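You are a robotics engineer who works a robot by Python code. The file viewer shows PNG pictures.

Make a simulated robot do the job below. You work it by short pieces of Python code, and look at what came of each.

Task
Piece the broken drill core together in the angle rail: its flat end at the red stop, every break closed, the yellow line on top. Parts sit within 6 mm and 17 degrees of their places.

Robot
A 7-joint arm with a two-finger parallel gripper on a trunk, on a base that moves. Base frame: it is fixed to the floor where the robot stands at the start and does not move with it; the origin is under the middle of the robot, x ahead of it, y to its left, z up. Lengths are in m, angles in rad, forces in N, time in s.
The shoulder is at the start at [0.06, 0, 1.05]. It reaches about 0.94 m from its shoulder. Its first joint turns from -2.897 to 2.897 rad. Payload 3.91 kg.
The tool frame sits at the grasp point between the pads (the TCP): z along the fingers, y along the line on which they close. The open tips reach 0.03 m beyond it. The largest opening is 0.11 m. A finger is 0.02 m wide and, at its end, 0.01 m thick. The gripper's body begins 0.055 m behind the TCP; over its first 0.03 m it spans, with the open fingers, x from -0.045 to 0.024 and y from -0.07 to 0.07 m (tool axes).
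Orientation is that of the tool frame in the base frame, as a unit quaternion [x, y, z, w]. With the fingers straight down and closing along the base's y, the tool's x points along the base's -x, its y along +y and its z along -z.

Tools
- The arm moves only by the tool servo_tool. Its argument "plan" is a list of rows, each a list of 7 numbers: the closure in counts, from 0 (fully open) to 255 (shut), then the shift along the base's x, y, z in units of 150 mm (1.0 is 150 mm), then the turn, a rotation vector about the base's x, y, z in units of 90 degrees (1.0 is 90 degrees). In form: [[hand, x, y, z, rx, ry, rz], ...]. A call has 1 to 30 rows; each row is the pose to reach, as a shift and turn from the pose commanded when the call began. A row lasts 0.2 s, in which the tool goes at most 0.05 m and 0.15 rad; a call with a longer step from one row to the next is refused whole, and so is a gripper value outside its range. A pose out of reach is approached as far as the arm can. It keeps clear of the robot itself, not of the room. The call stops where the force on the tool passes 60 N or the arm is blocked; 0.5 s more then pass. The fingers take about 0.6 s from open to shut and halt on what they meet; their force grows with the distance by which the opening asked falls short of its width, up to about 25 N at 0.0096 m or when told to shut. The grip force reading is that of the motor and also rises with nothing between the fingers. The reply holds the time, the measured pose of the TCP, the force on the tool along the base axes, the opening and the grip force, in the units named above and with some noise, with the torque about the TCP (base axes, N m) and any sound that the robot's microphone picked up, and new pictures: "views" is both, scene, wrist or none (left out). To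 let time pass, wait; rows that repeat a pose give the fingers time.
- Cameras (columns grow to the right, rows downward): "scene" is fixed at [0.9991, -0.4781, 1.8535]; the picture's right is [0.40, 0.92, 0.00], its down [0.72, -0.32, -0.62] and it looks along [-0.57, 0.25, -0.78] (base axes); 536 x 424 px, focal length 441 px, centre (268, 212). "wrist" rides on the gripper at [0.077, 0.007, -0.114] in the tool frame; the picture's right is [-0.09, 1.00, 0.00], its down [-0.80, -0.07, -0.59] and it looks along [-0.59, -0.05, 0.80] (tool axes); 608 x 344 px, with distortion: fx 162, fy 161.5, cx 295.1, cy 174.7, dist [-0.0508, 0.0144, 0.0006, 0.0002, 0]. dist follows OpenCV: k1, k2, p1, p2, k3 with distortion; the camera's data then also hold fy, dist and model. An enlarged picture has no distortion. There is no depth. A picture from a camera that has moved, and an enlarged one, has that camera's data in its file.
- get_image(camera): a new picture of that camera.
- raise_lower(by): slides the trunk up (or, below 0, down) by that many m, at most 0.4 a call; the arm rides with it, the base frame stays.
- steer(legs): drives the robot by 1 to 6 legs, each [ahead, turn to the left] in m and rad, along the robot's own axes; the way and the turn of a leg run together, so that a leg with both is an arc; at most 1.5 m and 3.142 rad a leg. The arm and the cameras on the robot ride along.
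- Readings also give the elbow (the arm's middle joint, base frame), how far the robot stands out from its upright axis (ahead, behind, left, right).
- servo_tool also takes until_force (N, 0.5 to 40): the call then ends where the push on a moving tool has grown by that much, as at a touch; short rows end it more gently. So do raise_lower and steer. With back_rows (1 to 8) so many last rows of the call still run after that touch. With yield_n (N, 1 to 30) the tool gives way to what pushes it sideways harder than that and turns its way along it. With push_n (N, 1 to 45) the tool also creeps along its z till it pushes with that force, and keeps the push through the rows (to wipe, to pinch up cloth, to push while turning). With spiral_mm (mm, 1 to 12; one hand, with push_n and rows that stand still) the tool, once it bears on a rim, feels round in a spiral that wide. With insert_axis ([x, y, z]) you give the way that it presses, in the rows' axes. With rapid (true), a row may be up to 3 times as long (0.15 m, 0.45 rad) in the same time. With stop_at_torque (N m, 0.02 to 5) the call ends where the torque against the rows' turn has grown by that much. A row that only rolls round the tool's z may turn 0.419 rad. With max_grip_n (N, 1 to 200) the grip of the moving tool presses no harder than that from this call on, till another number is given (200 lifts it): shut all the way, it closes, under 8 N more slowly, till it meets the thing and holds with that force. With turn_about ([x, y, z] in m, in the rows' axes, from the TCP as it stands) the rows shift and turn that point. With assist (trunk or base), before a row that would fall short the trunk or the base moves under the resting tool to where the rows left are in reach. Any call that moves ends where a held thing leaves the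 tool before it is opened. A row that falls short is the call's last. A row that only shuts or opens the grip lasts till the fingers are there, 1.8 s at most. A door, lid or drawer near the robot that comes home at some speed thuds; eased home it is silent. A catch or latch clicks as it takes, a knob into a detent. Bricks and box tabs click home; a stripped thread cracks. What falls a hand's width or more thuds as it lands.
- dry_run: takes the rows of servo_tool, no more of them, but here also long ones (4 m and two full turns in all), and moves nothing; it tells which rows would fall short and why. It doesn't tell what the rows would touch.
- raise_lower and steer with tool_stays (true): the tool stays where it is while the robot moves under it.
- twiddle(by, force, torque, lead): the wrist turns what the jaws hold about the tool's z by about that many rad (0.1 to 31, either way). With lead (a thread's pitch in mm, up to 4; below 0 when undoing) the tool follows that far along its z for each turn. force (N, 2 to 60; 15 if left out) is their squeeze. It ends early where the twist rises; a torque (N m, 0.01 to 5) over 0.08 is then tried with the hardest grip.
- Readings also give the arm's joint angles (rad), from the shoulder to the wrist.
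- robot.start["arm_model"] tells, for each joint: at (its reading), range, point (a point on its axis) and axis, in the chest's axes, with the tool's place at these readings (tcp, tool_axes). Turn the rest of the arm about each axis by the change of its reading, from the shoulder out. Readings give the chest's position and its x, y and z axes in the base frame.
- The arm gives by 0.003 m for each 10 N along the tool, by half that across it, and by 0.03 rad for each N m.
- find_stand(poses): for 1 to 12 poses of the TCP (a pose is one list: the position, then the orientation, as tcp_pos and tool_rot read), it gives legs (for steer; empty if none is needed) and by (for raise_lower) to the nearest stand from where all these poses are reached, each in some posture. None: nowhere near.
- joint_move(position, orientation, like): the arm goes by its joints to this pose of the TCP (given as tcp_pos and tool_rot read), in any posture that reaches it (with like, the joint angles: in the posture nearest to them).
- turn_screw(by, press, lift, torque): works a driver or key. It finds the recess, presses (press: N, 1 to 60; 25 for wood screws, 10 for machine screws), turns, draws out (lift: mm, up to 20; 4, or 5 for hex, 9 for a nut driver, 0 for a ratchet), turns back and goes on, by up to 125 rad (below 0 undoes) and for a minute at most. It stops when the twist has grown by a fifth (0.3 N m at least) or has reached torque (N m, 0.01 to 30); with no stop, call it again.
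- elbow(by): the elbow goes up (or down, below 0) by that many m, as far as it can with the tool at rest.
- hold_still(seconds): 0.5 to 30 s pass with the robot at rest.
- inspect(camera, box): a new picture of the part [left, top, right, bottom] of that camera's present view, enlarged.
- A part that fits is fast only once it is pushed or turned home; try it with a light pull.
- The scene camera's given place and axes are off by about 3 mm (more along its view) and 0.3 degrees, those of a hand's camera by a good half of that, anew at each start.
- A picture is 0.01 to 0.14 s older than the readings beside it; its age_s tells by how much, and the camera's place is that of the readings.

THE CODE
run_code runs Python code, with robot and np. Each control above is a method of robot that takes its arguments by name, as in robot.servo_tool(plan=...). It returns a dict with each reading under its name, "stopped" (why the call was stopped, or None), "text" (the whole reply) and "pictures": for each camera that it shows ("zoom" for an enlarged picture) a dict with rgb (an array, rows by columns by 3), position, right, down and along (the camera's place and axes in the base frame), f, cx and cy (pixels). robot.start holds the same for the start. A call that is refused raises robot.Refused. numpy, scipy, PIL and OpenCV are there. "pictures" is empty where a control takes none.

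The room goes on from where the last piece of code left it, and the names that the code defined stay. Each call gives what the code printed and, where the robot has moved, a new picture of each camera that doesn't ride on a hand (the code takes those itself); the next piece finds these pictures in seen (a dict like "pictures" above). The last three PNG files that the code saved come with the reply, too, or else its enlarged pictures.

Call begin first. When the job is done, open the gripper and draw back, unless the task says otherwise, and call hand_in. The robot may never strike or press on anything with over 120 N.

Request:
begin()

```text
The code runs in /workdir/runs/start0.
t: 0.0
tcp_pos: [0.3788, 0.2758, 1.1645]
tool_rot: [0.0, 1.0, 0.001, 0.0]
wrist_force: [0.2, 0.4, -0.6]
wrist_torque: [0.01, 0.01, -0.01]
opening: 0.11
finger_force: 0.0
joint angles: [-0.579, 0.094, 0.145, 1.74, -0.014, 1.307, 0.728]
elbow: [0.1183, 0.043, 1.422]
trunk travel left (down, up): [-0.495, 0.115]
robot x, y, heading: [-0.0001, 0.001, -0.0]
stands out: [0.433, 0.25, 0.346, 0.258]
chest position: [-0.0, 0.0011, 1.0501]
chest axes: [[1.0, 0.0, 0.0], [0.0, 1.0, -0.0002], [0.0, 0.0002, 1.0]]
at 0 s; pictures: scene
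```

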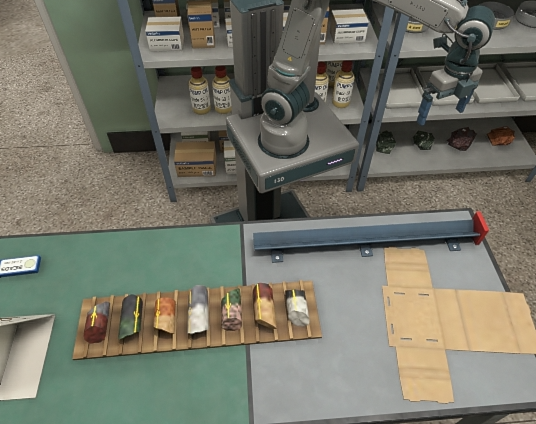

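```python
print(robot.start.keys())
print({k:v for k,v in robot.start.items() if k not in('pictures','text')})
from PIL import Image
def sv(p,name):
    Image.fromarray(p['rgb']).save(name)
r=robot.inspect(camera='scene',box=[60,260,200,370]); print(r['text']); p=r['pictures']['zoom']; print({k:v for k,v in p.items() if k!='rgb'},p['rgb'].shape); sv(p,'a.png')
r=robot.inspect(camera='scene',box=[190,260,330,370]); sv(r['pictures']['zoom'],'b.png')
r=robot.inspect(camera='scene',box=[240,190,500,300]); sv(r['pictures']['zoom'],'c.png')
```

```text
dict_keys(['stopped', 'text', 't', 'tcp_pos', 'tool_rot', 'wrist_force', 'wrist_torque', 'opening', 'finger_force', 'joint angles', 'elbow', 'trunk travel left (down, up)', 'robot x, y, heading', 'stands out', 'chest position', 'chest axes', 'pictures', 'arm_model'])
{'stopped': None, 't': 0.0, 'tcp_pos': [0.3788, 0.2758, 1.1645], 'tool_rot': [0.0, 1.0, 0.001, 0.0], 'wrist_force': [0.2, 0.4, -0.6], 'wrist_torque': [0.01, 0.01, -0.01], 'opening': 0.11, 'finger_force': 0.0, 'joint angles': [-0.579, 0.094, 0.145, 1.74, -0.014, 1.307, 0.728], 'elbow': [0.1183, 0.043, 1.422], 'trunk travel left (down, up)': [-0.495, 0.115], 'robot x, y, heading': [-0.0001, 0.001, -0.0], 'stands out': [0.433, 0.25, 0.346, 0.258], 'chest position': [-0.0, 0.0011, 1.0501], 'chest axes': [[1.0, 0.0, 0.0], [0.0, 1.0, -0.0002], [0.0, 0.0002, 1.0]], 'arm_model': {'at': [-0.57927, 0.09495, 0.14504, 1.74009, -0.01414, 1.3076, 0.72745], 'range': [[-2.86234, 2.86234], [-1.46608, 2.05949], [-2.56563, 2.56563], [0.03491, 2.56563], [-2.86234, 2.86234], [-2.00713, 2.00713], [-3.00197, 3.00197]], 'point': [[0.06, -0.0001, -0.1599], [0.06, -0.0002, 0.0001], [0.069, 0.0057, 0.1136], [0.1183, 0.0445, 0.3748], [0.2067, 0.1225, 0.3822], [0.3784, 0.2753, 0.3203], [0.3784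, 0.2753, 0.2503]], 'axis': [[0.0, 0.0002, -1.0], [-0.5475, 0.8368, 0.0001], [0.0793, 0.0517, 0.9955], [-0.6622, 0.7492, 0.0138], [0.7211, 0.6421, -0.2601], [-0.665, 0.7469, 0.0002], [0.0, 0.0002, -1.0]], 'slides': [False, False, False, False, False, False, False], 'tcp': [0.3784, 0.2754, 0.1153], 'tool_axes': [[-1.0, 0.0, 0.0], [0.0, 1.0, 0.0002], [0.0, 0.0002, -1.0]]}}
3.83 times; it has an f, cx and cy of its own
{'position': array([ 0.9991, -0.4781,  1.8535]), 'right': array([0.4035, 0.915 , 0.    ]), 'down': array([ 0.7163, -0.3159, -0.6222]), 'along': array([-0.5693,  0.2511, -0.7828]), 'f': 1689.1, 'cx': 796.3, 'cy': -182.3, 'age_s': 0.07} (424, 536, 3)
at 0 s; pictures: a.png, b.png, c.png
```

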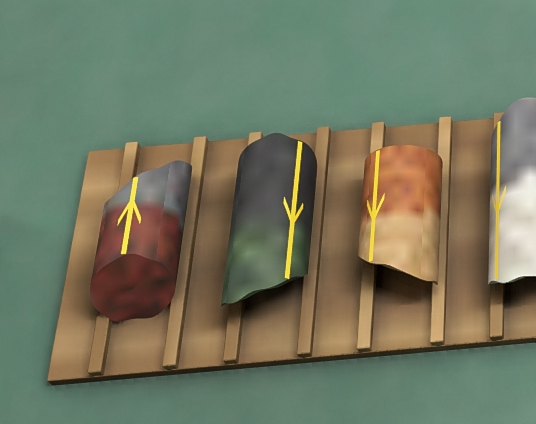

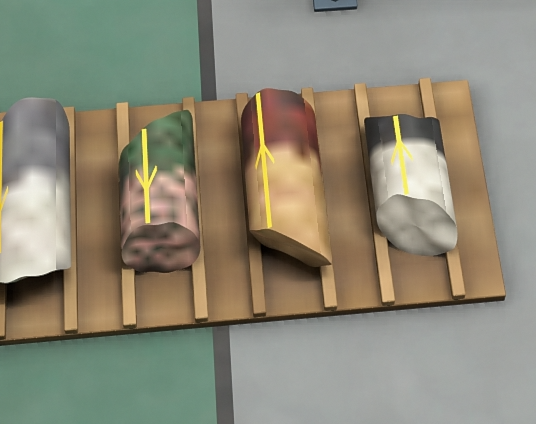

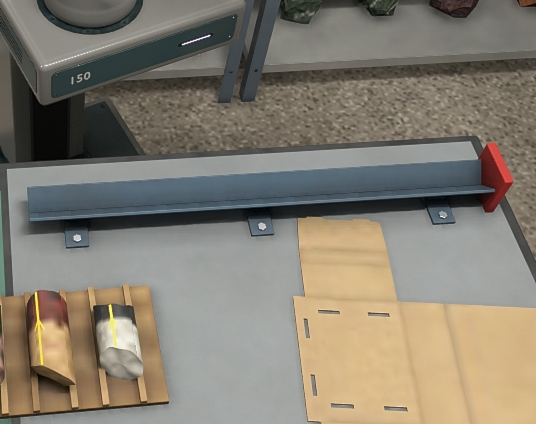

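```python
import cv2, time
from scipy.spatial.transform import Rotation as R
np.set_printoptions(precision=4,suppress=True)
S0=robot.start['pictures']['scene']
def ray(p,u,v):
    if 'dist' in p and p['dist'] is not None:
        K=np.array([[p['f'],0,p['cx']],[0,p.get('fy',p['f']),p['cy']],[0,0,1.]])
        x,y=cv2.undistortPointsIter(np.array([[[u,v]]],float),K,np.array(p['dist'],float),None,None,(3,100,1e-9))[0,0]
    else:
        x,y=(u-p['cx'])/p['f'],(v-p['cy'])/p['f']
    d=np.array(p['along'])+x*np.array(p['right'])+y*np.array(p['down'])
    return np.array(p['position']),d/np.linalg.norm(d)
def onz(p,u,v,z):
    o,d=ray(p,u,v); return o+d*(z-o[2])/d[2]
def proj(p,X):
    X=np.atleast_2d(X)-np.array(p['position'])
    c=np.stack([X@p['right'],X@p['down'],X@p['along']],1)
    x=c[:,0]/c[:,2];y=c[:,1]/c[:,2]
    if 'dist' in p and p['dist'] is not None:
        k1,k2,p1,p2,k3=p['dist'];r2=x*x+y*y;f=1+k1*r2+k2*r2*r2+k3*r2**3
        x,y=x*f+2*p1*x*y+p2*(r2+2*x*x),y*f+p1*(r2+2*y*y)+2*p2*x*y
        return np.stack([p['f']*x+p['cx'],p.get('fy',p['f'])*y+p['cy']],1)
    return np.stack([p['f']*x+p['cx'],p['f']*y+p['cy']],1)
def tri(rays):
    A=np.zeros((3,3));b=np.zeros(3)
    for o,d in rays:
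        M=np.eye(3)-np.outer(d,d);A+=M;b+=M@o
    X=np.linalg.solve(A,b)
    return X,[np.linalg.norm(np.cross(X-o,d)) for o,d in rays]
r=robot.get_image(camera='wrist');W0=r['pictures']['wrist'];print({k:v for k,v in W0.items() if k!='rgb'});sv(W0,'a.png')
for z in (0.75,0.85):
  for uv in [(255,242),(480,228),(97,320),(297,305)]: print(uv,onz(S0,*uv,z))
```

```text
{'position': array([0.3022, 0.2833, 1.2791]), 'right': array([0.0883, 0.9961, 0.0025]), 'down': array([ 0.8012, -0.0726,  0.5939]), 'along': array([ 0.5918, -0.0505, -0.8045]), 'f': 162.0, 'cx': 295.1, 'cy': 174.7, 'fy': 161.5, 'dist': array([-0.0508,  0.0144,  0.0006,  0.0002,  0.    ]), 'model': 'radial', 'age_s': 0.034}
(255, 242) [ 0.287  -0.2071  0.75  ]
(480, 228) [0.5203 0.4527 0.75  ]
(97, 320) [ 0.3496 -0.6915  0.75  ]
(297, 305) [ 0.5261 -0.1827  0.75  ]
(255, 242) [ 0.3515 -0.2316  0.85  ]
(480, 228) [0.5637 0.3683 0.85  ]
(97, 320) [ 0.4085 -0.6722  0.85  ]
(297, 305) [ 0.5689 -0.2095  0.85  ]
at 0 s; pictures: a.png
```

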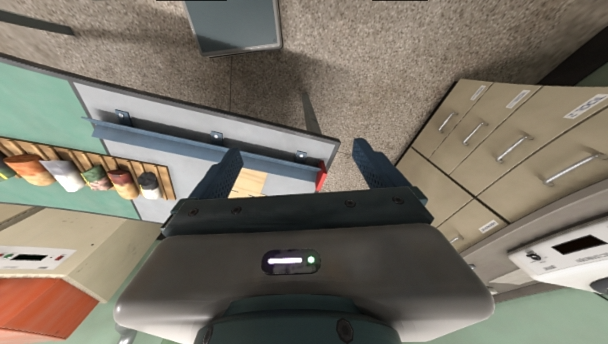

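```python
ST={'r':robot.start,'hand':0}
def upd(r):
    if 'tcp_pos' in r: ST['r']=r
    return r
def pose():
    r=ST['r'];return np.array(r['tcp_pos']),R.from_quat(r['tool_rot'])
def brief(r):
    print('t',r['t'],'stop',r['stopped'],'pos',r['tcp_pos'],'rot',r['tool_rot'],'F',r['wrist_force'],'T',r['wrist_torque'],'open',r['opening'],'ff',r['finger_force'],'q',r['joint angles'])
    for l in r['text'].split('\n'):
        if any(w in l.lower() for w in('sound','heard','short','thud','click','left the','slip')): print('   >>',l)
def rows_to(p1,R1,hand,step=0.04,astep=0.12,p0=None,R0=None,ease=True):
    if p0 is None: p0,R0=pose()
    d=np.array(p1)-p0; rv=(R1*R0.inv()).as_rotvec()
    n=max(1,int(np.ceil(max(np.linalg.norm(d)/step,np.linalg.norm(rv)/astep))))
    return [[hand,*(d*k/n/0.15),*(rv*k/n/(np.pi/2))] for k in range(1,n+1)]
def move(p1,R1=None,hand=None,step=0.04,astep=0.12,quiet=False,**kw):
    if hand is None: hand=ST['hand']
    ST['hand']=hand
    if R1 is None: R1=pose()[1]
    while True:
        rows=rows_to(p1,R1,hand,step,astep)
        last=len(rows)<=30
        r=upd(robot.servo_tool(plan=[[float(x) for x in w] for w in rows[:30]],**kw))
        if last or r['stopped']: break
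    if not quiet or r['stopped']: brief(r)
    return r
RD=R.from_quat([0,1,0,0])
def Rdown(yaw): return R.from_euler('z',yaw)*RD
print(tri([ray(S0,253.5,233),ray(W0,87,118)]))
print(tri([ray(S0,253.5,250),ray(W0,92,136)]))
print(tri([ray(S0,321,337),ray(W0,174,199)]))
print(tri([ray(S0,313,281),ray(W0,167,167)]))
print(tri([ray(S0,472,208),ray(W0,339,140)]))
```

```text
(array([ 0.3622, -0.2329,  0.8968]), [np.float64(0.008297202456964345), np.float64(0.00829720245696419)])
(array([ 0.4083, -0.2551,  0.8977]), [np.float64(0.00423307925851379), np.float64(0.004233079258513765)])
(array([ 0.6742, -0.1965,  0.8659]), [np.float64(0.003163536086371803), np.float64(0.003163536086371909)])
(array([ 0.5363, -0.1443,  0.8658]), [np.float64(0.00491549815147795), np.float64(0.004915498151477988)])
(array([0.5012, 0.3893, 0.8589]), [np.float64(0.0008084081969810885), np.float64(0.0008084081969811751)])
at 0 s; pictures: none, as the robot has not moved
```

```python
yaw=-0.29
V={}
def shot(name,box=None,save=None):
    if box is None:
        p=robot.get_image(camera='wrist')['pictures']['wrist']
    else:
        p=robot.inspect(camera='wrist',box=box)['pictures']['zoom']
    V[name]=p; sv(p,(save or name)+'.png'); return p
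move([0.53,0.33,1.06],Rdown(yaw))
shot('r1')
p=shot('r1z',[200,40,440,176]);print({k:v for k,v in p.items() if k!='rgb'},p['rgb'].shape)
```

```text
t 1.5 stop None pos [0.5288, 0.3305, 1.0622] rot [0.144, 0.99, -0.002, -0.002] F [-0.5, 0.2, -0.1] T [0.0, -0.04, 0.0] open 0.11 ff 0.1 q [-0.567, 0.56, 0.072, 1.361, -0.042, 1.227, 0.93]
{'position': array([0.4571, 0.3597, 1.1764]), 'right': array([ 0.3663,  0.9305, -0.0053]), 'down': array([ 0.7499, -0.2918,  0.5937]), 'along': array([ 0.5509, -0.2213, -0.8047]), 'f': 391.7, 'cx': 240.4, 'cy': 342.4, 'age_s': 0.031} (346, 608, 3)
at 2 s; pictures: scene, r1.png, r1z.png
```

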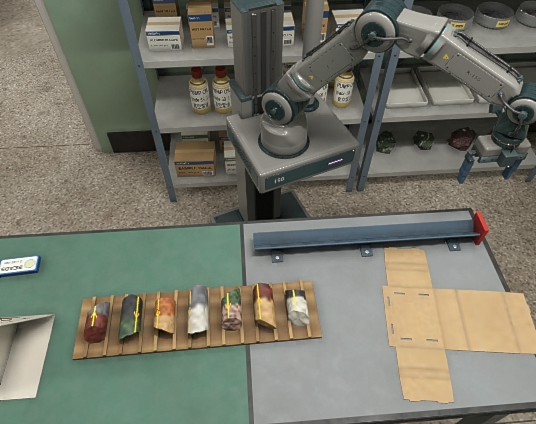

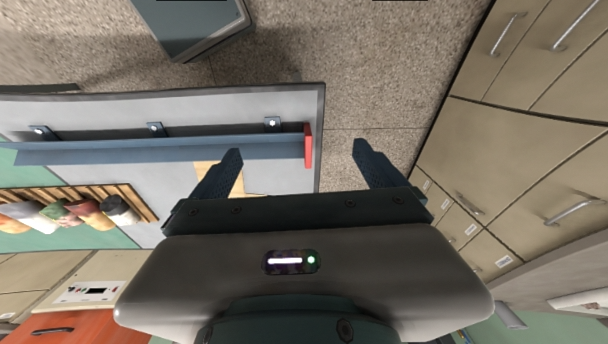

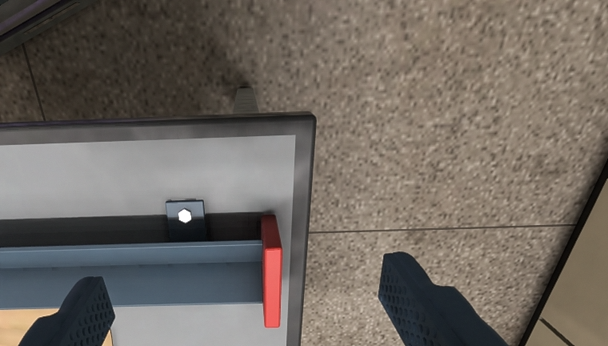

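```python
move([0.56,0.22,1.02],Rdown(yaw))
shot('r2');p=shot('r2z',[200,20,440,156])
move([0.50,0.02,1.02],Rdown(yaw))
shot('r3');p=shot('r3z',[175,20,415,156])
move([0.44,-0.20,1.02],Rdown(yaw))
shot('r4');p=shot('r4z',[175,20,415,156])
for n in ['r2z','r3z','r4z']: sv(V[n],n+'.png')
```

```text
t 2.8 stop None pos [0.5604, 0.2184, 1.02] rot [0.146, 0.989, 0.003, -0.001] F [-1.5, -1.3, -1.4] T [0.0, -0.03, -0.02] open 0.11 ff 0.1 q [-0.379, 0.518, 0.044, 1.559, -0.017, 1.063, 0.717]
t 4.5 stop None pos [0.4991, 0.0208, 1.0193] rot [0.144, 0.99, -0.001, 0.005] F [-0.1, 0.1, 0.4] T [0.0, -0.02, 0.01] open 0.11 ff 0.0 q [-0.08, 0.267, -0.037, 1.953, 0.009, 0.913, 0.33]
t 6.2 stop None pos [0.4402, -0.2, 1.0197] rot [0.144, 0.99, -0.002, -0.002] F [0.9, -0.2, -0.8] T [-0.01, -0.02, -0.01] open 0.11 ff 0.0 q [0.312, 0.253, -0.197, 1.981, 0.059, 0.915, -0.25]
at 6 s; pictures: scene, r2z.png, r3z.png, r4z.png
```

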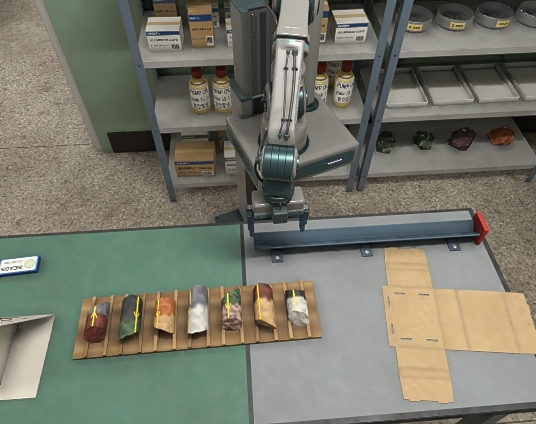

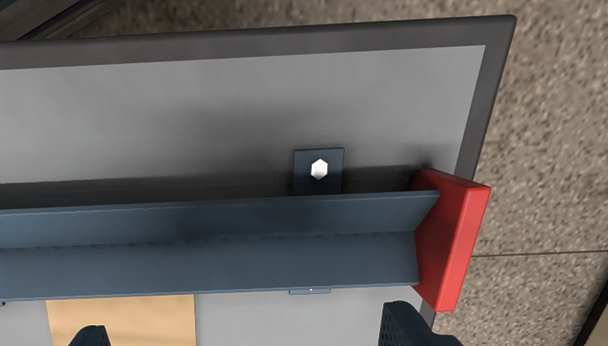

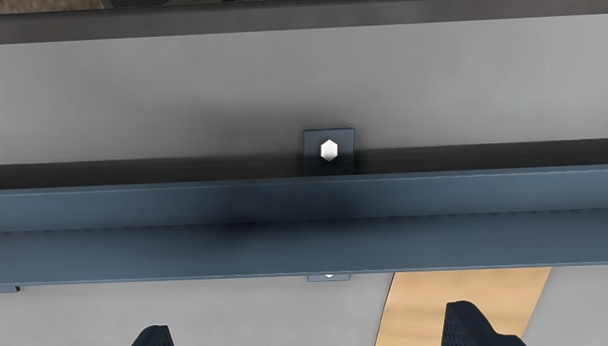

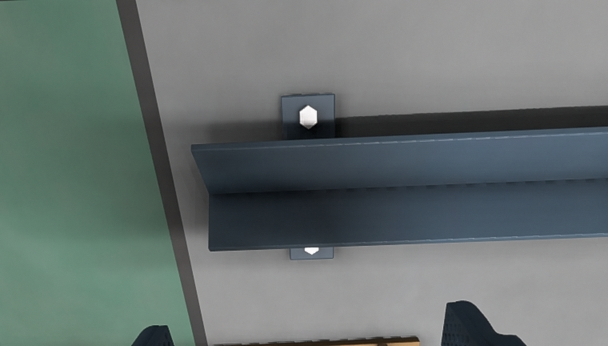

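```python
move([0.62,-0.27,1.03],Rdown(yaw))
shot('t1');p=shot('t1z',[175,20,415,156])
move([0.58,-0.44,1.03],Rdown(yaw))
shot('t2');p=shot('t2z',[175,20,415,156])
move([0.53,-0.61,1.03],Rdown(yaw))
shot('t3');p=shot('t3z',[175,20,415,156])
for n in ['t1z','t2z','t3z']: sv(V[n],n+'.png')
```

```text
t 7.7 stop None pos [0.622, -0.2683, 1.03] rot [0.144, 0.99, 0.003, -0.003] F [-0.2, 0.3, 0.4] T [0.05, -0.02, -0.01] open 0.11 ff 0.1 q [0.356, 0.731, -0.164, 1.164, 0.117, 1.262, -0.225]
t 9.2 stop None pos [0.5805, -0.441, 1.0298] rot [0.145, 0.989, 0.001, 0.003] F [-0.1, 0.6, -0.5] T [0.01, -0.02, -0.02] open 0.11 ff 0.2 q [0.646, 0.951, -0.162, 0.752, 0.138, 1.443, -0.468]
t 10.4 stop None pos [0.5588, -0.5083, 1.0293] rot [0.144, 0.99, -0.003, 0.001] F [0.3, 0.0, 0.5] T [0.01, -0.02, 0.0] open 0.11 ff 0.0 q [0.78, 1.251, -0.197, 0.143, 0.185, 1.745, -0.518]
   >> out of reach, approached as far as the arm can: row 3 (row 3: the arm is stretched; short by 0.036 m and 0.0 rad)
at 10 s; pictures: scene, t1z.png, t2z.png, t3z.png
```

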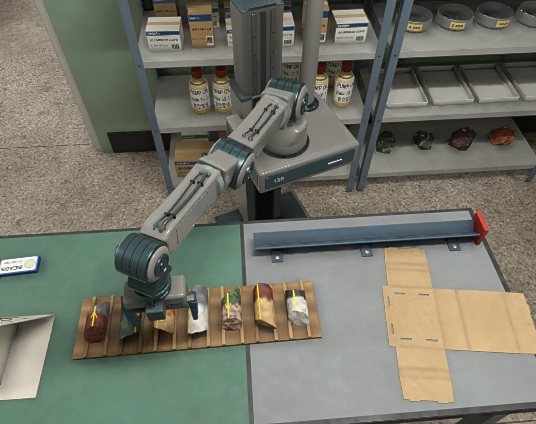

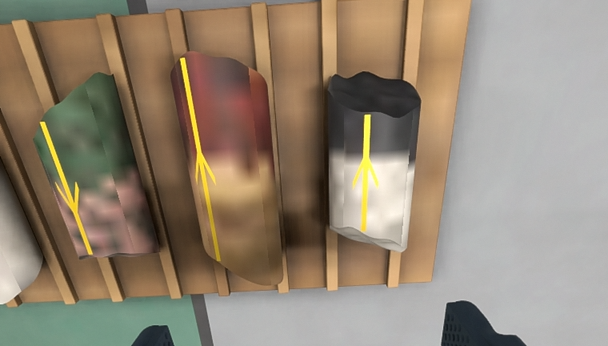

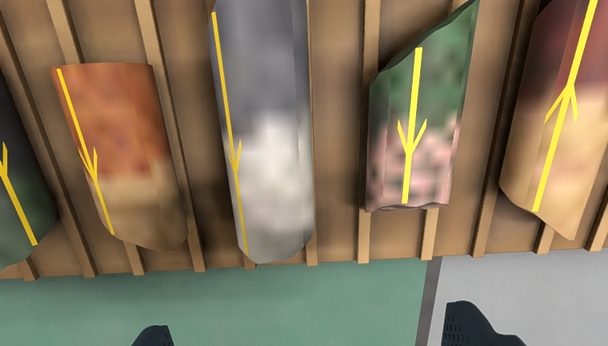

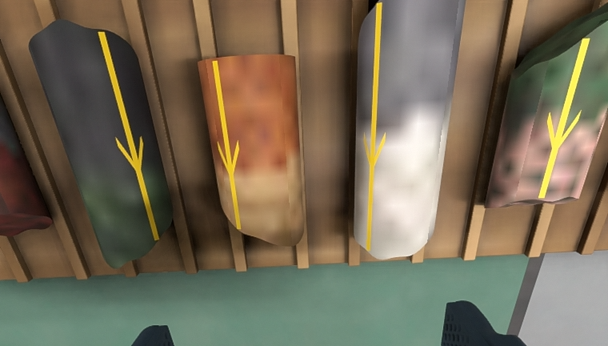

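```python
move([0.50,-0.25,1.10],Rdown(yaw))
for uv in [(172,200),(350,192),(361,190),(215,220),(310,212)]: print(uv,onz(S0,*uv,0))
for uv in [(97,320),(130,315),(166,312),(198,308),(232,308),(264,305),(297,305)]: print(uv,onz(S0,*uv,0.897))
q=Rdown(yaw).as_quat().tolist()
print(robot.find_stand(poses=[[0.43,-0.68,0.9]+q,[0.48,-0.70,1.03]+q,[0.54,0.32,1.03]+q,[0.54,0.32,0.9]+q])['text'])
r=robot.inspect(camera='scene',box=[150,90,400,250]); sv(r['pictures']['zoom'],'a.png')
shot('b')
```

```text
t 12.7 stop None pos [0.4997, -0.2508, 1.1011] rot [0.146, 0.989, 0.0, -0.001] F [0.2, -1.2, -0.2] T [0.04, 0.02, 0.01] open 0.11 ff 0.1 q [0.386, 0.353, -0.175, 1.583, 0.063, 1.21, -0.279]
(172, 200) [-0.6383 -0.3314  0.    ]
(350, 192) [-0.2948  0.5916  0.    ]
(361, 190) [-0.2829  0.6553  0.    ]
(215, 220) [-0.4125 -0.1619  0.    ]
(310, 212) [-0.2579  0.3227  0.    ]
(97, 320) [ 0.4362 -0.6631  0.897 ]
(130, 315) [ 0.4546 -0.5903  0.897 ]
(166, 312) [ 0.4812 -0.5113  0.897 ]
(198, 308) [ 0.5017 -0.4394  0.897 ]
(232, 308) [ 0.5341 -0.3659  0.897 ]
(264, 305) [ 0.5575 -0.2937  0.897 ]
(297, 305) [ 0.5891 -0.2221  0.897 ]
legs: [[0.0, -0.785], [0.2121, 0.0], [0.0, 0.785]]
by: 0.1
at 13 s; pictures: scene, a.png, b.png
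```

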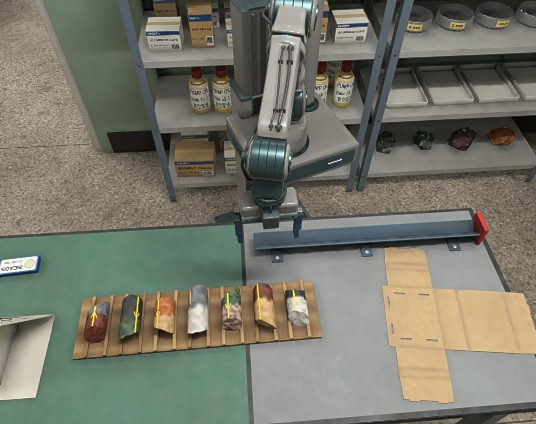

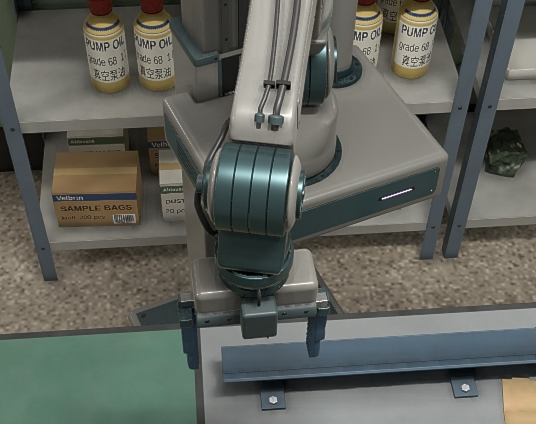

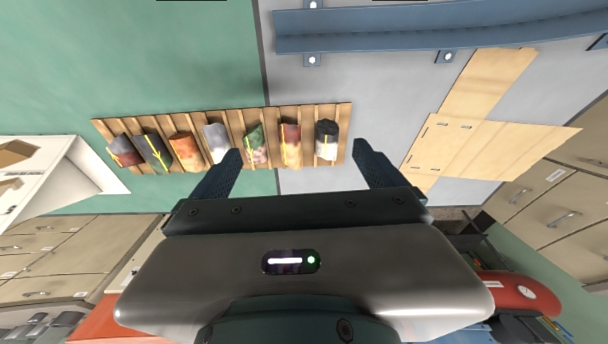

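```python
move([0.22,-0.40,1.10],Rdown(yaw))
p=shot('b')
Image.fromarray(p['rgb']).resize((1216,688),Image.LANCZOS).save('b.png')
for z in (0.1,0.2,0.3):
  print([onz(W0,*uv,z) for uv in [(281,49),(201,57)]])
print([onz(S0,*uv,0.89) for uv in [(259,178),(358,147),(227,118)]])
```

```text
t 14.8 stop None pos [0.218, -0.3999, 1.1004] rot [0.145, 0.989, 0.002, 0.002] F [0.0, 0.6, -0.8] T [0.01, 0.01, -0.01] open 0.11 ff 0.0 q [0.829, 0.169, -0.414, 1.852, 0.082, 1.136, -0.984]
[array([0.2488, 0.2081, 0.1   ]), array([ 0.2387, -0.2765,  0.1   ])]
[array([0.2534, 0.2145, 0.2   ]), array([ 0.244, -0.229,  0.2  ])]
[array([0.2579, 0.2209, 0.3   ]), array([ 0.2494, -0.1815,  0.3   ])]
[array([ 0.1695, -0.1414,  0.89  ]), array([0.1731, 0.197 , 0.89  ]), array([-0.1262, -0.1323,  0.89  ])]
at 15 s; pictures: scene, b.png
```

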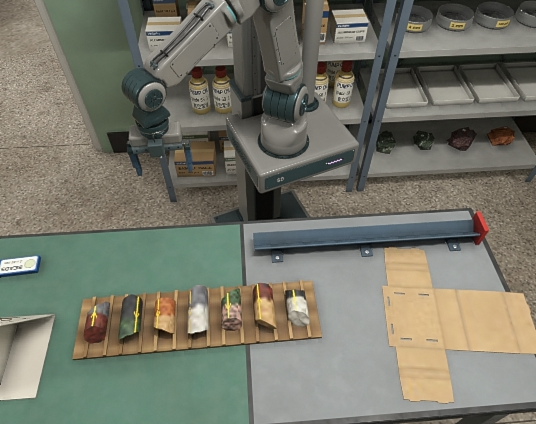

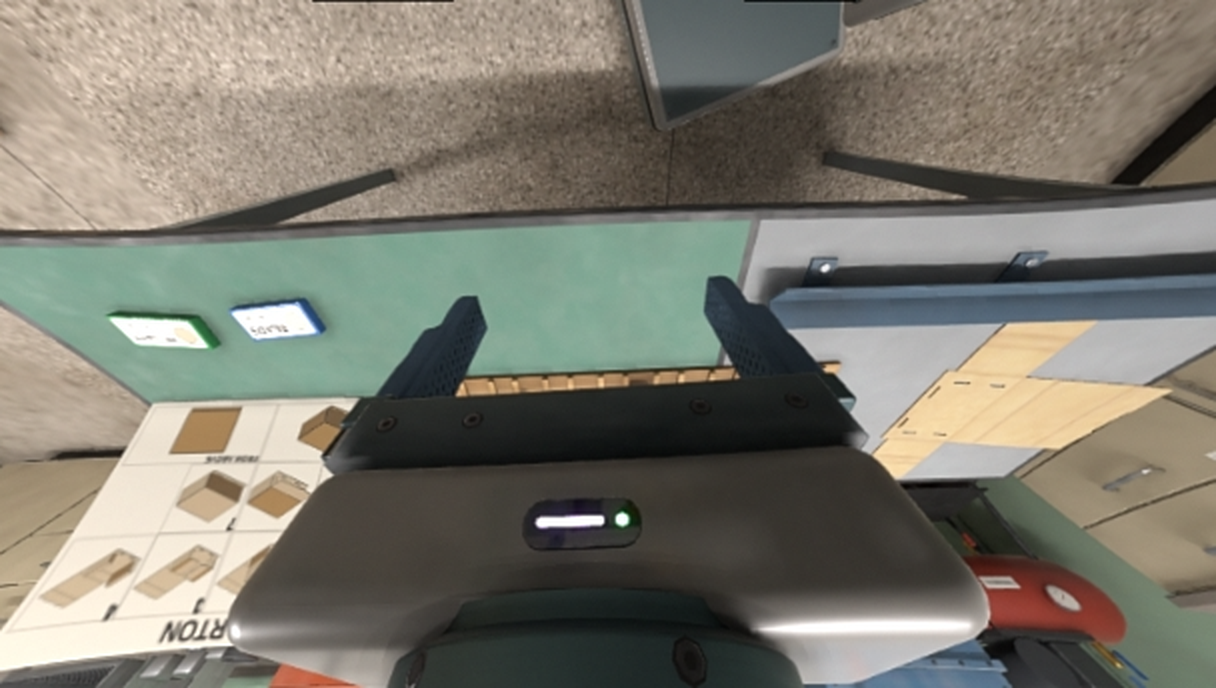

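```python
move([0.36,-0.2,1.15],Rdown(yaw),quiet=True)
move([0.42,0.10,1.15],Rdown(0))
r=upd(robot.steer(legs=[[0,-1.571],[0.14,0],[0,1.281]]));print(r['text'])
```

```text
t 18.8 stop None pos [0.4183, 0.1007, 1.1495] rot [0.0, 1.0, -0.001, 0.001] F [-0.4, 0.1, -0.5] T [0.01, 0.02, 0.0] open 0.11 ff 0.0 q [0.068, -0.028, 0.335, 1.922, 0.007, 1.244, 0.265]
t: 27.2
tcp_pos: [0.4309, -0.1439, 1.1497]
tool_rot: [0.115, 0.993, 0.001, 0.001]
wrist_force: [-0.1, -0.2, -0.5]
wrist_torque: [-0.02, 0.04, 0.01]
opening: 0.11
finger_force: 0.1
joint angles: [0.068, -0.03, 0.333, 1.923, 0.012, 1.244, 0.253]
elbow: [0.0836, -0.1505, 1.4299]
trunk travel left (down, up): [-0.495, 0.115]
robot x, y, heading: [0.0032, -0.1438, -0.238]
stands out: [0.465, 0.254, 0.258, 0.258]
chest position: [0.0022, -0.1421, 1.0497]
chest axes: [[0.9717, -0.2361, 0.0], [0.2361, 0.9717, 0.0], [0.0, 0.0, 1.0]]
at 27 s; pictures: scene
```

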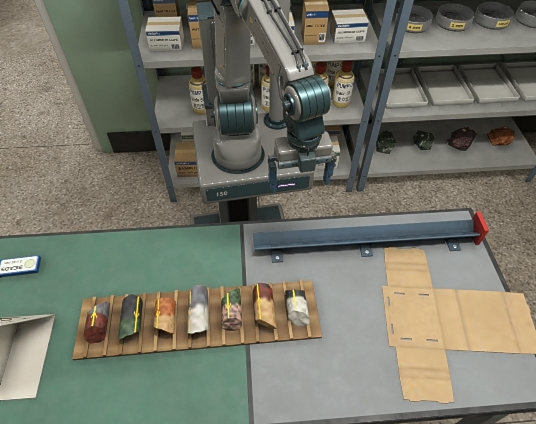

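```python
def big(n,s=2):
    im=Image.fromarray(V[n]['rgb']);im.resize((im.width*s,im.height*s),Image.LANCZOS).save(n+'.png')
move([0.52,0.26,1.02],Rdown(yaw+np.pi/2))
shot('r5');shot('r5z',[220,80,380,170]);
move([0.39,-0.20,1.0],Rdown(yaw+np.pi/2))
shot('r6');shot('r6z',[210,30,370,120]);
for n in ['r6','r5z','r6z']: big(n)
```

```text
t 30.3 stop None pos [0.5203, 0.2605, 1.0202] rot [-0.598, 0.801, -0.001, -0.002] F [-0.9, -0.9, -0.8] T [-0.01, 0.0, 0.0] open 0.11 ff 0.1 q [-0.632, 0.805, 0.641, 1.197, -0.468, 1.288, -0.269]
t 33.1 stop None pos [0.39, -0.2028, 0.9978] rot [-0.597, 0.802, -0.001, 0.002] F [-0.6, 0.4, -0.4] T [0.01, -0.04, -0.02] open 0.11 ff 0.2 q [0.494, 0.07, 0.609, 2.307, -0.052, 0.773, -1.367]
at 33 s; pictures: scene, r6.png, r5z.png, r6z.png
```

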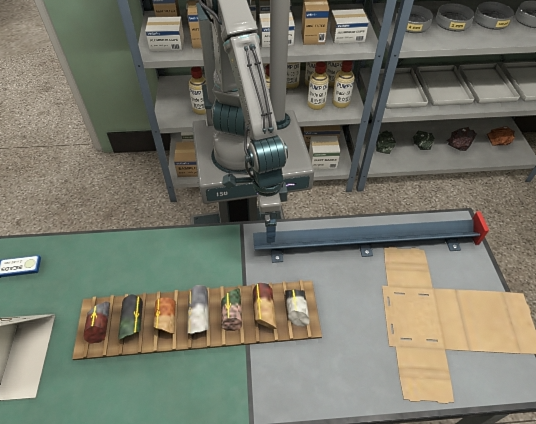

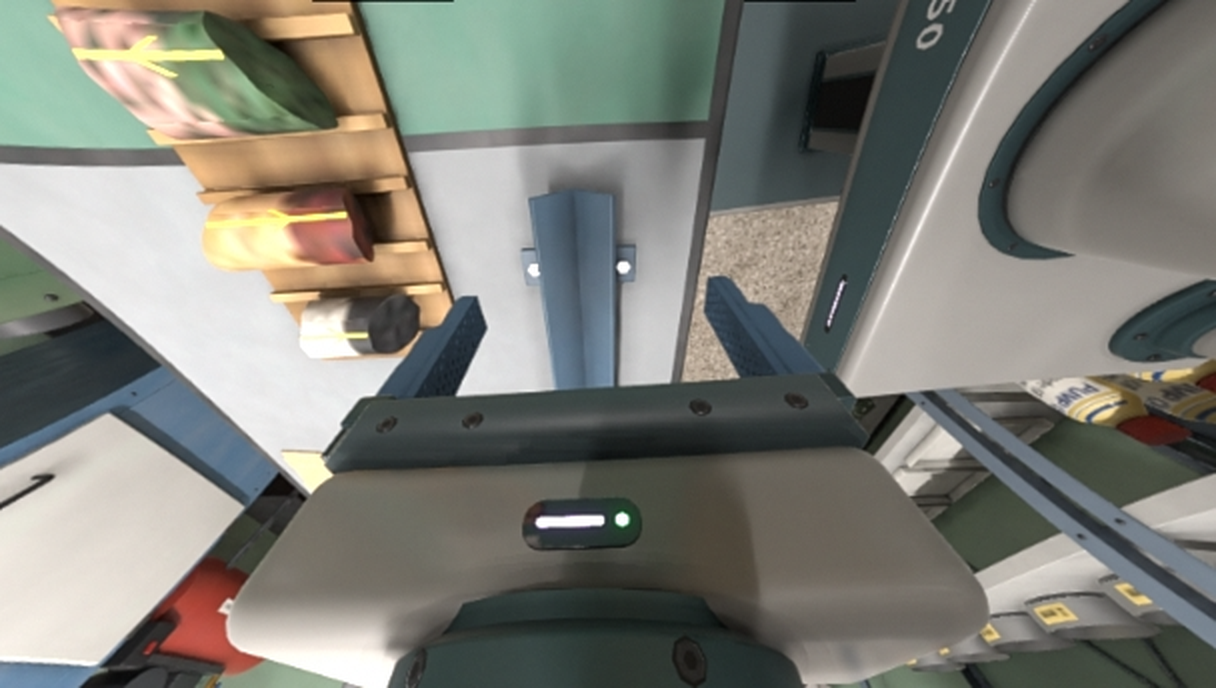

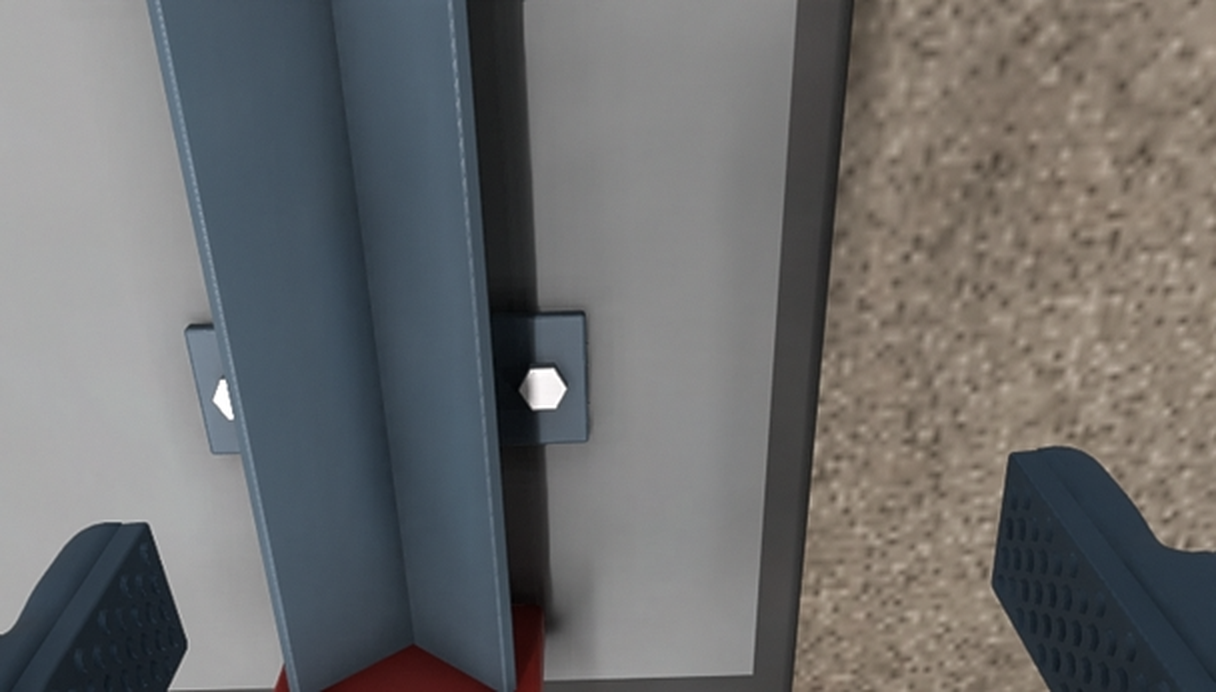

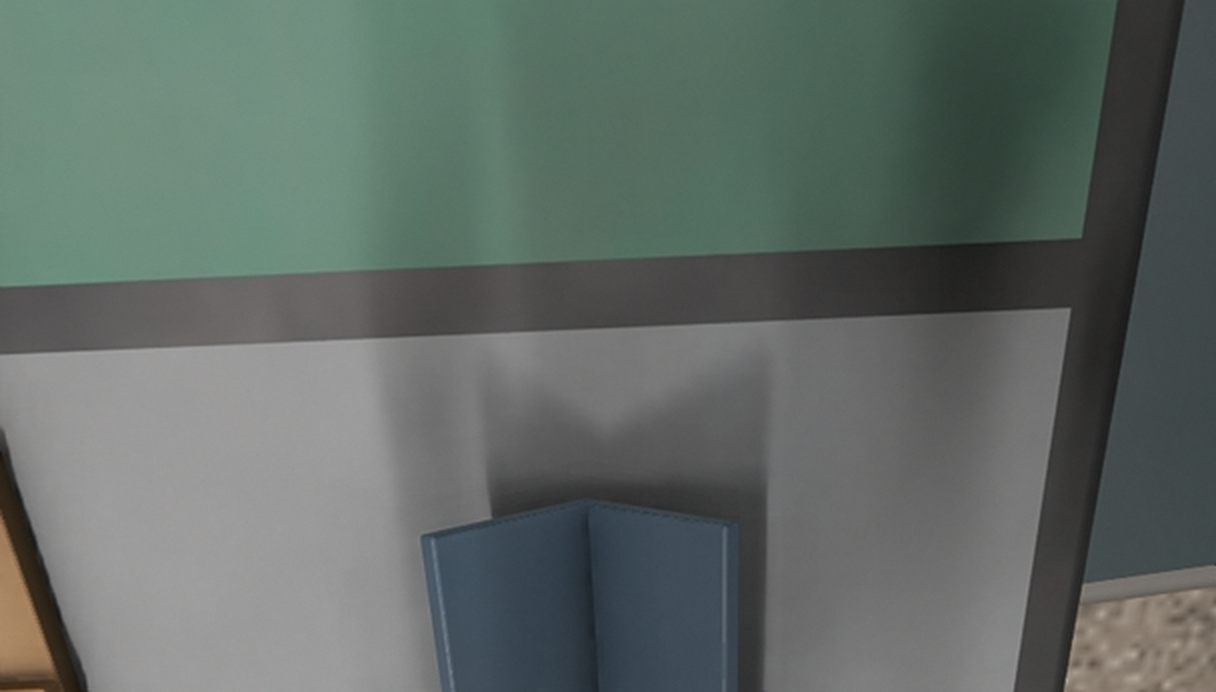

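```python
def T(*obs,show=True):
    X,e=tri([ray(V[n] if isinstance(n,str) else n,u,v) for n,u,v in obs])
    if show: print(X,np.round(np.array(e)*1000,1))
    return X
print('free end: near top outer, vertex, far top outer')
A1=T(('r4z',191,146),('r6z',737/2,525/2))
A2=T(('r4z',210,195),('r6z',589/2,506/2))
A3=T(('r4z',209,250),('r6z',422/2,537/2))
print('bolts')
T(('r4z',308.5,116.5),('r6',624/2,267/2))
T(('r2z',319.5,168.5),('r5z',543/2,388/2),('r1z',185,216))
print('vertex at stop')
B2=T(('r2z',415,231),('r5z',414/2,645/2),('r1z',262,262))
B1=T(('r2z',439,190),('r1z',262,241))
B3=T(('r2z',418,285),('r1z',264,302))
print(np.arctan2(*(B2-A2)[:2]),np.linalg.norm(B2-A2))
move([0.60,-0.26,1.03],Rdown(yaw),quiet=True)
shot('p7',[190,15,400,134])
move([0.56,-0.40,1.03],Rdown(yaw),quiet=True)
shot('p5',[190,15,400,134])
move([0.51,-0.55,1.03],Rdown(yaw),quiet=True)
shot('p3',[190,15,400,134])
move([0.48,-0.66,1.03],Rdown(yaw))
shot('p1',[190,15,400,134])
for n in ['p5','p3','p1']: big(n)
```

```text
free end: near top outer, vertex, far top outer
[ 0.3627 -0.2305  0.9028] [0.9 0.9]
[ 0.3871 -0.2388  0.8805] [1.4 1.4]
[ 0.4114 -0.2481  0.9028] [0.7 0.7]
bolts
[ 0.374  -0.1709  0.8689] [1.1 1.1]
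[0.5355 0.2797 0.8691] [0.1 1.  1. ]
vertex at stop
[0.5886 0.3245 0.8815] [0.4 1.  1.2]
[0.5642 0.3326 0.9021] [0.7 0.7]
[0.6156 0.3164 0.899 ] [0.2 0.2]
0.34346320015991033 0.5982104734637015
t 39.8 stop None pos [0.4815, -0.66, 1.0288] rot [0.146, 0.989, 0.004, -0.002] F [-0.1, 0.4, -0.7] T [-0.03, -0.01, 0.02] open 0.11 ff 0.1 q [0.733, 0.852, 0.213, 0.951, -0.161, 1.36, -0.503]
at 40 s; pictures: scene, p5.png, p3.png, p1.png
```

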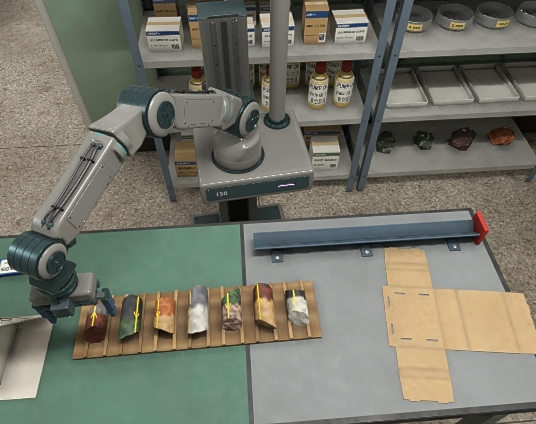

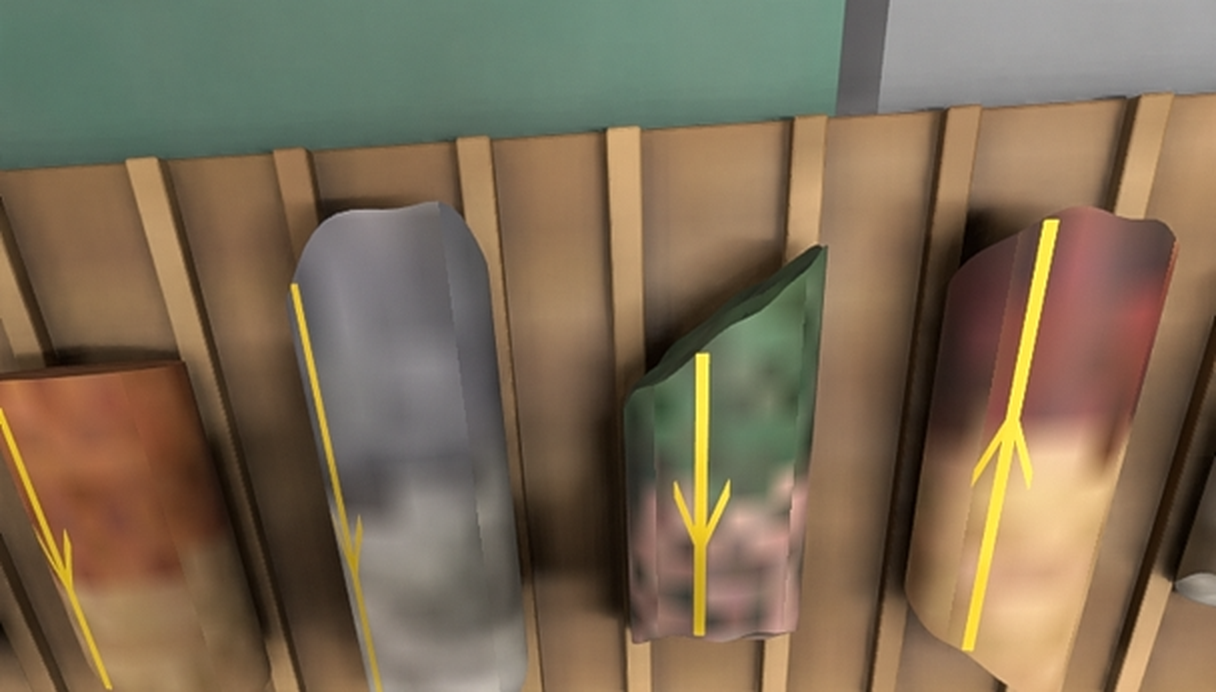

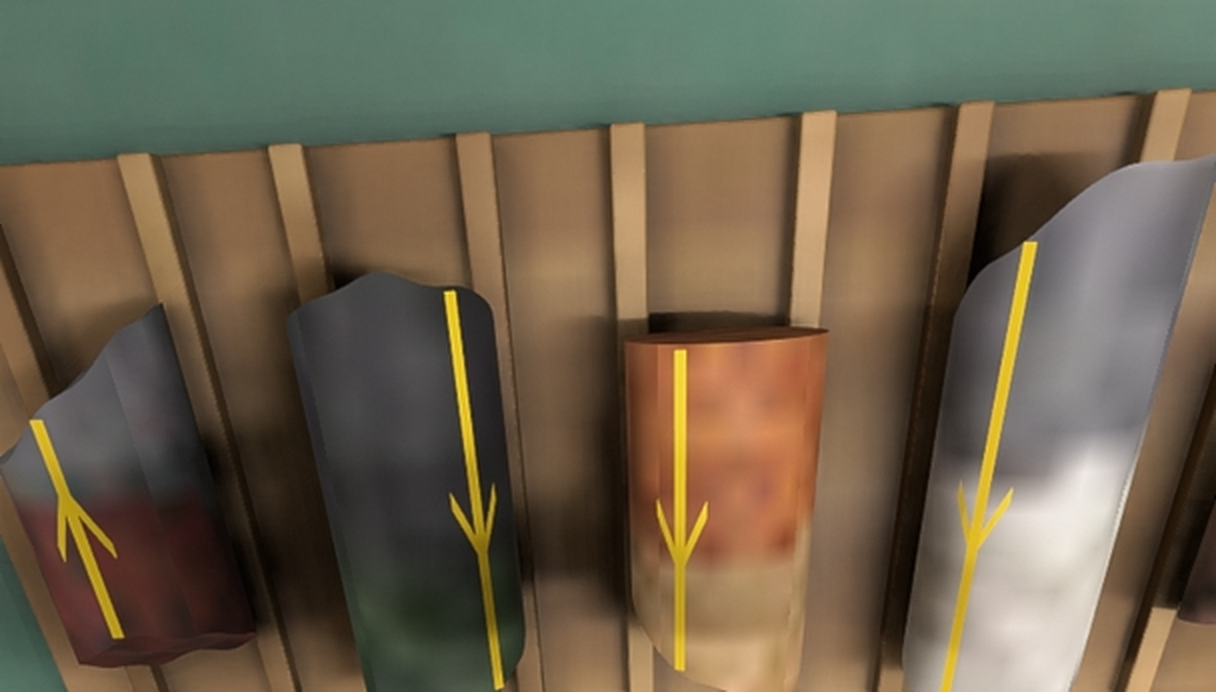

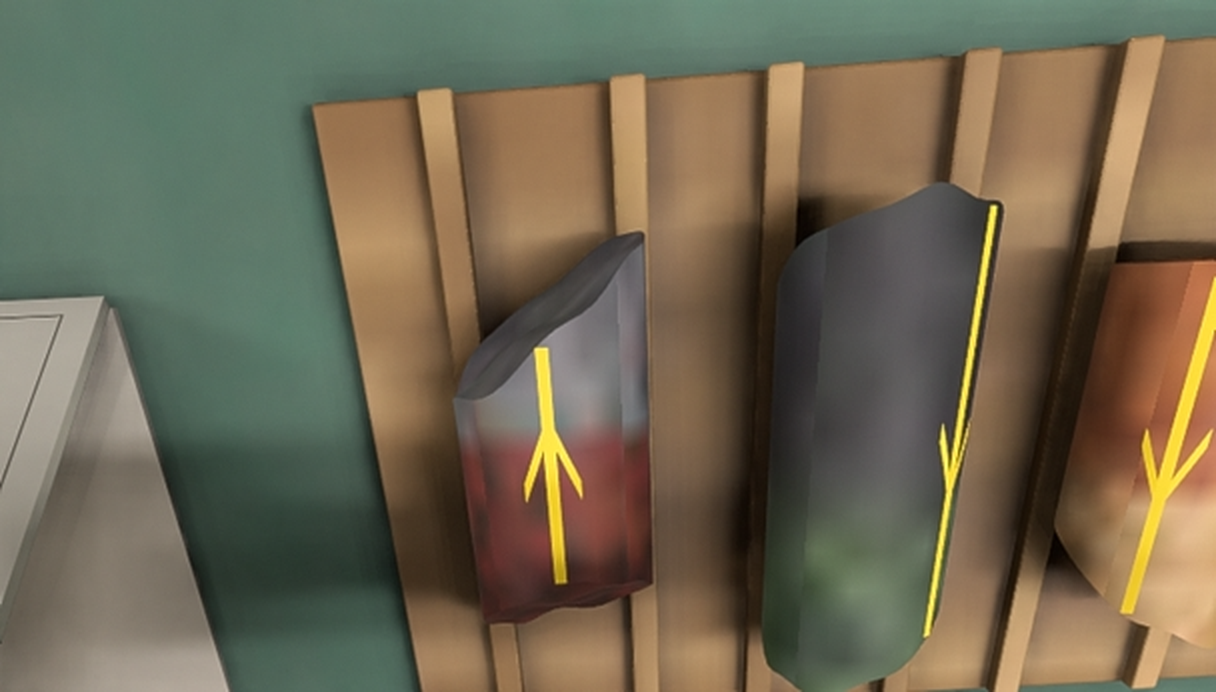

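```python
from scipy.optimize import least_squares
YB=-0.344
ex=np.array([np.cos(YB),np.sin(YB),0]);ey=np.array([-np.sin(YB),np.cos(YB),0]);ez=np.array([0,0,1.])
def B(X): X=np.asarray(X);return np.array([X@ex,X@ey,X@ez]).T
def Wd(a,b,z): return a*ex+b*ey+z*ez
print(B(A1),B(A2),B(A3),B(B1),B(B2),B(B3))
sil={3:[('p3',626,345),('p3',632,590),('p3',827,335),('p3',803,600),('p1',1113,263),('p1',1056,520),('p5',184,365),('p5',266,650)],
     1:[('p1',455,400),('p1',483,615),('p1',643,240),('p1',652,580),('p3',162,305),('p3',255,630),('p3',2,470),('p3',78,660)],
     2:[('p1',778,290),('p1',762,630),('p1',1003,210),('p1',930,630),('p3',288,325),('p3',362,685),('p3',494,320),('p3',525,640)],
     4:[('p3',953,320),('p3',903,670),('p3',1214,165),('p3',1080,680),('p5',290,290),('p5',374,688),('p5',488,270),('p5',527,670)],
     5:[('p5',625,405),('p5',632,635),('p5',827,250),('p5',796,628)],
     6:[('p5',948,290),('p5',906,590),('p5',1176,245),('p5',1064,688)]}
def res(x,keys):
    r,z,dy=x[:3];out=[]
    a=ex*np.cos(dy)+ey*np.sin(dy)
    for i,k in enumerate(keys):
        c=Wd(0.63,x[3+i],z)
        for n,u,v in sil[k]:
            o,d=ray(V[n],u/2,v/2);nn=np.cross(d,a);nn/=np.linalg.norm(nn)
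            out.append(abs((c-o)@nn)-r)
    return np.array(out)*1000
keys=[1,2,3,4,5,6]
s=least_squares(res,[0.024,0.895,0]+[-0.478+0.077*i for i in range(6)],args=(keys,),x_scale=0.01)
print(s.x,np.diff(s.x[3:]));print(np.round(s.fun,1))
big('p7')
```

```text
[ 0.4192 -0.0946  0.9028] [ 0.445  -0.0942  0.8805] [ 0.471  -0.0948  0.9028] [0.419  0.5034 0.9021] [0.4447 0.504  0.8815] [0.4728 0.5055 0.899 ]
[ 0.0233  0.8956  0.0191 -0.4703 -0.3929 -0.315  -0.2367 -0.1594 -0.0817] [0.0773 0.0779 0.0784 0.0772 0.0777]
[-0.6 -0.2  0.3  0.4 -0.2 -0.4  0.1  0.8 -0.5 -0.5  0.6 -0.6 -0.1  1.4
  0.4 -0.2  0.2  0.6 -0.1 -0.5 -0.  -0.3  0.4  0.7  1.1 -0.1 -1.1  1.
 -1.2 -0.8  0.  -0.8 -0.1  0.1  0.2 -0.2  0.4 -0.2 -0.6  0.8]
at 40 s; pictures: p7.png
```

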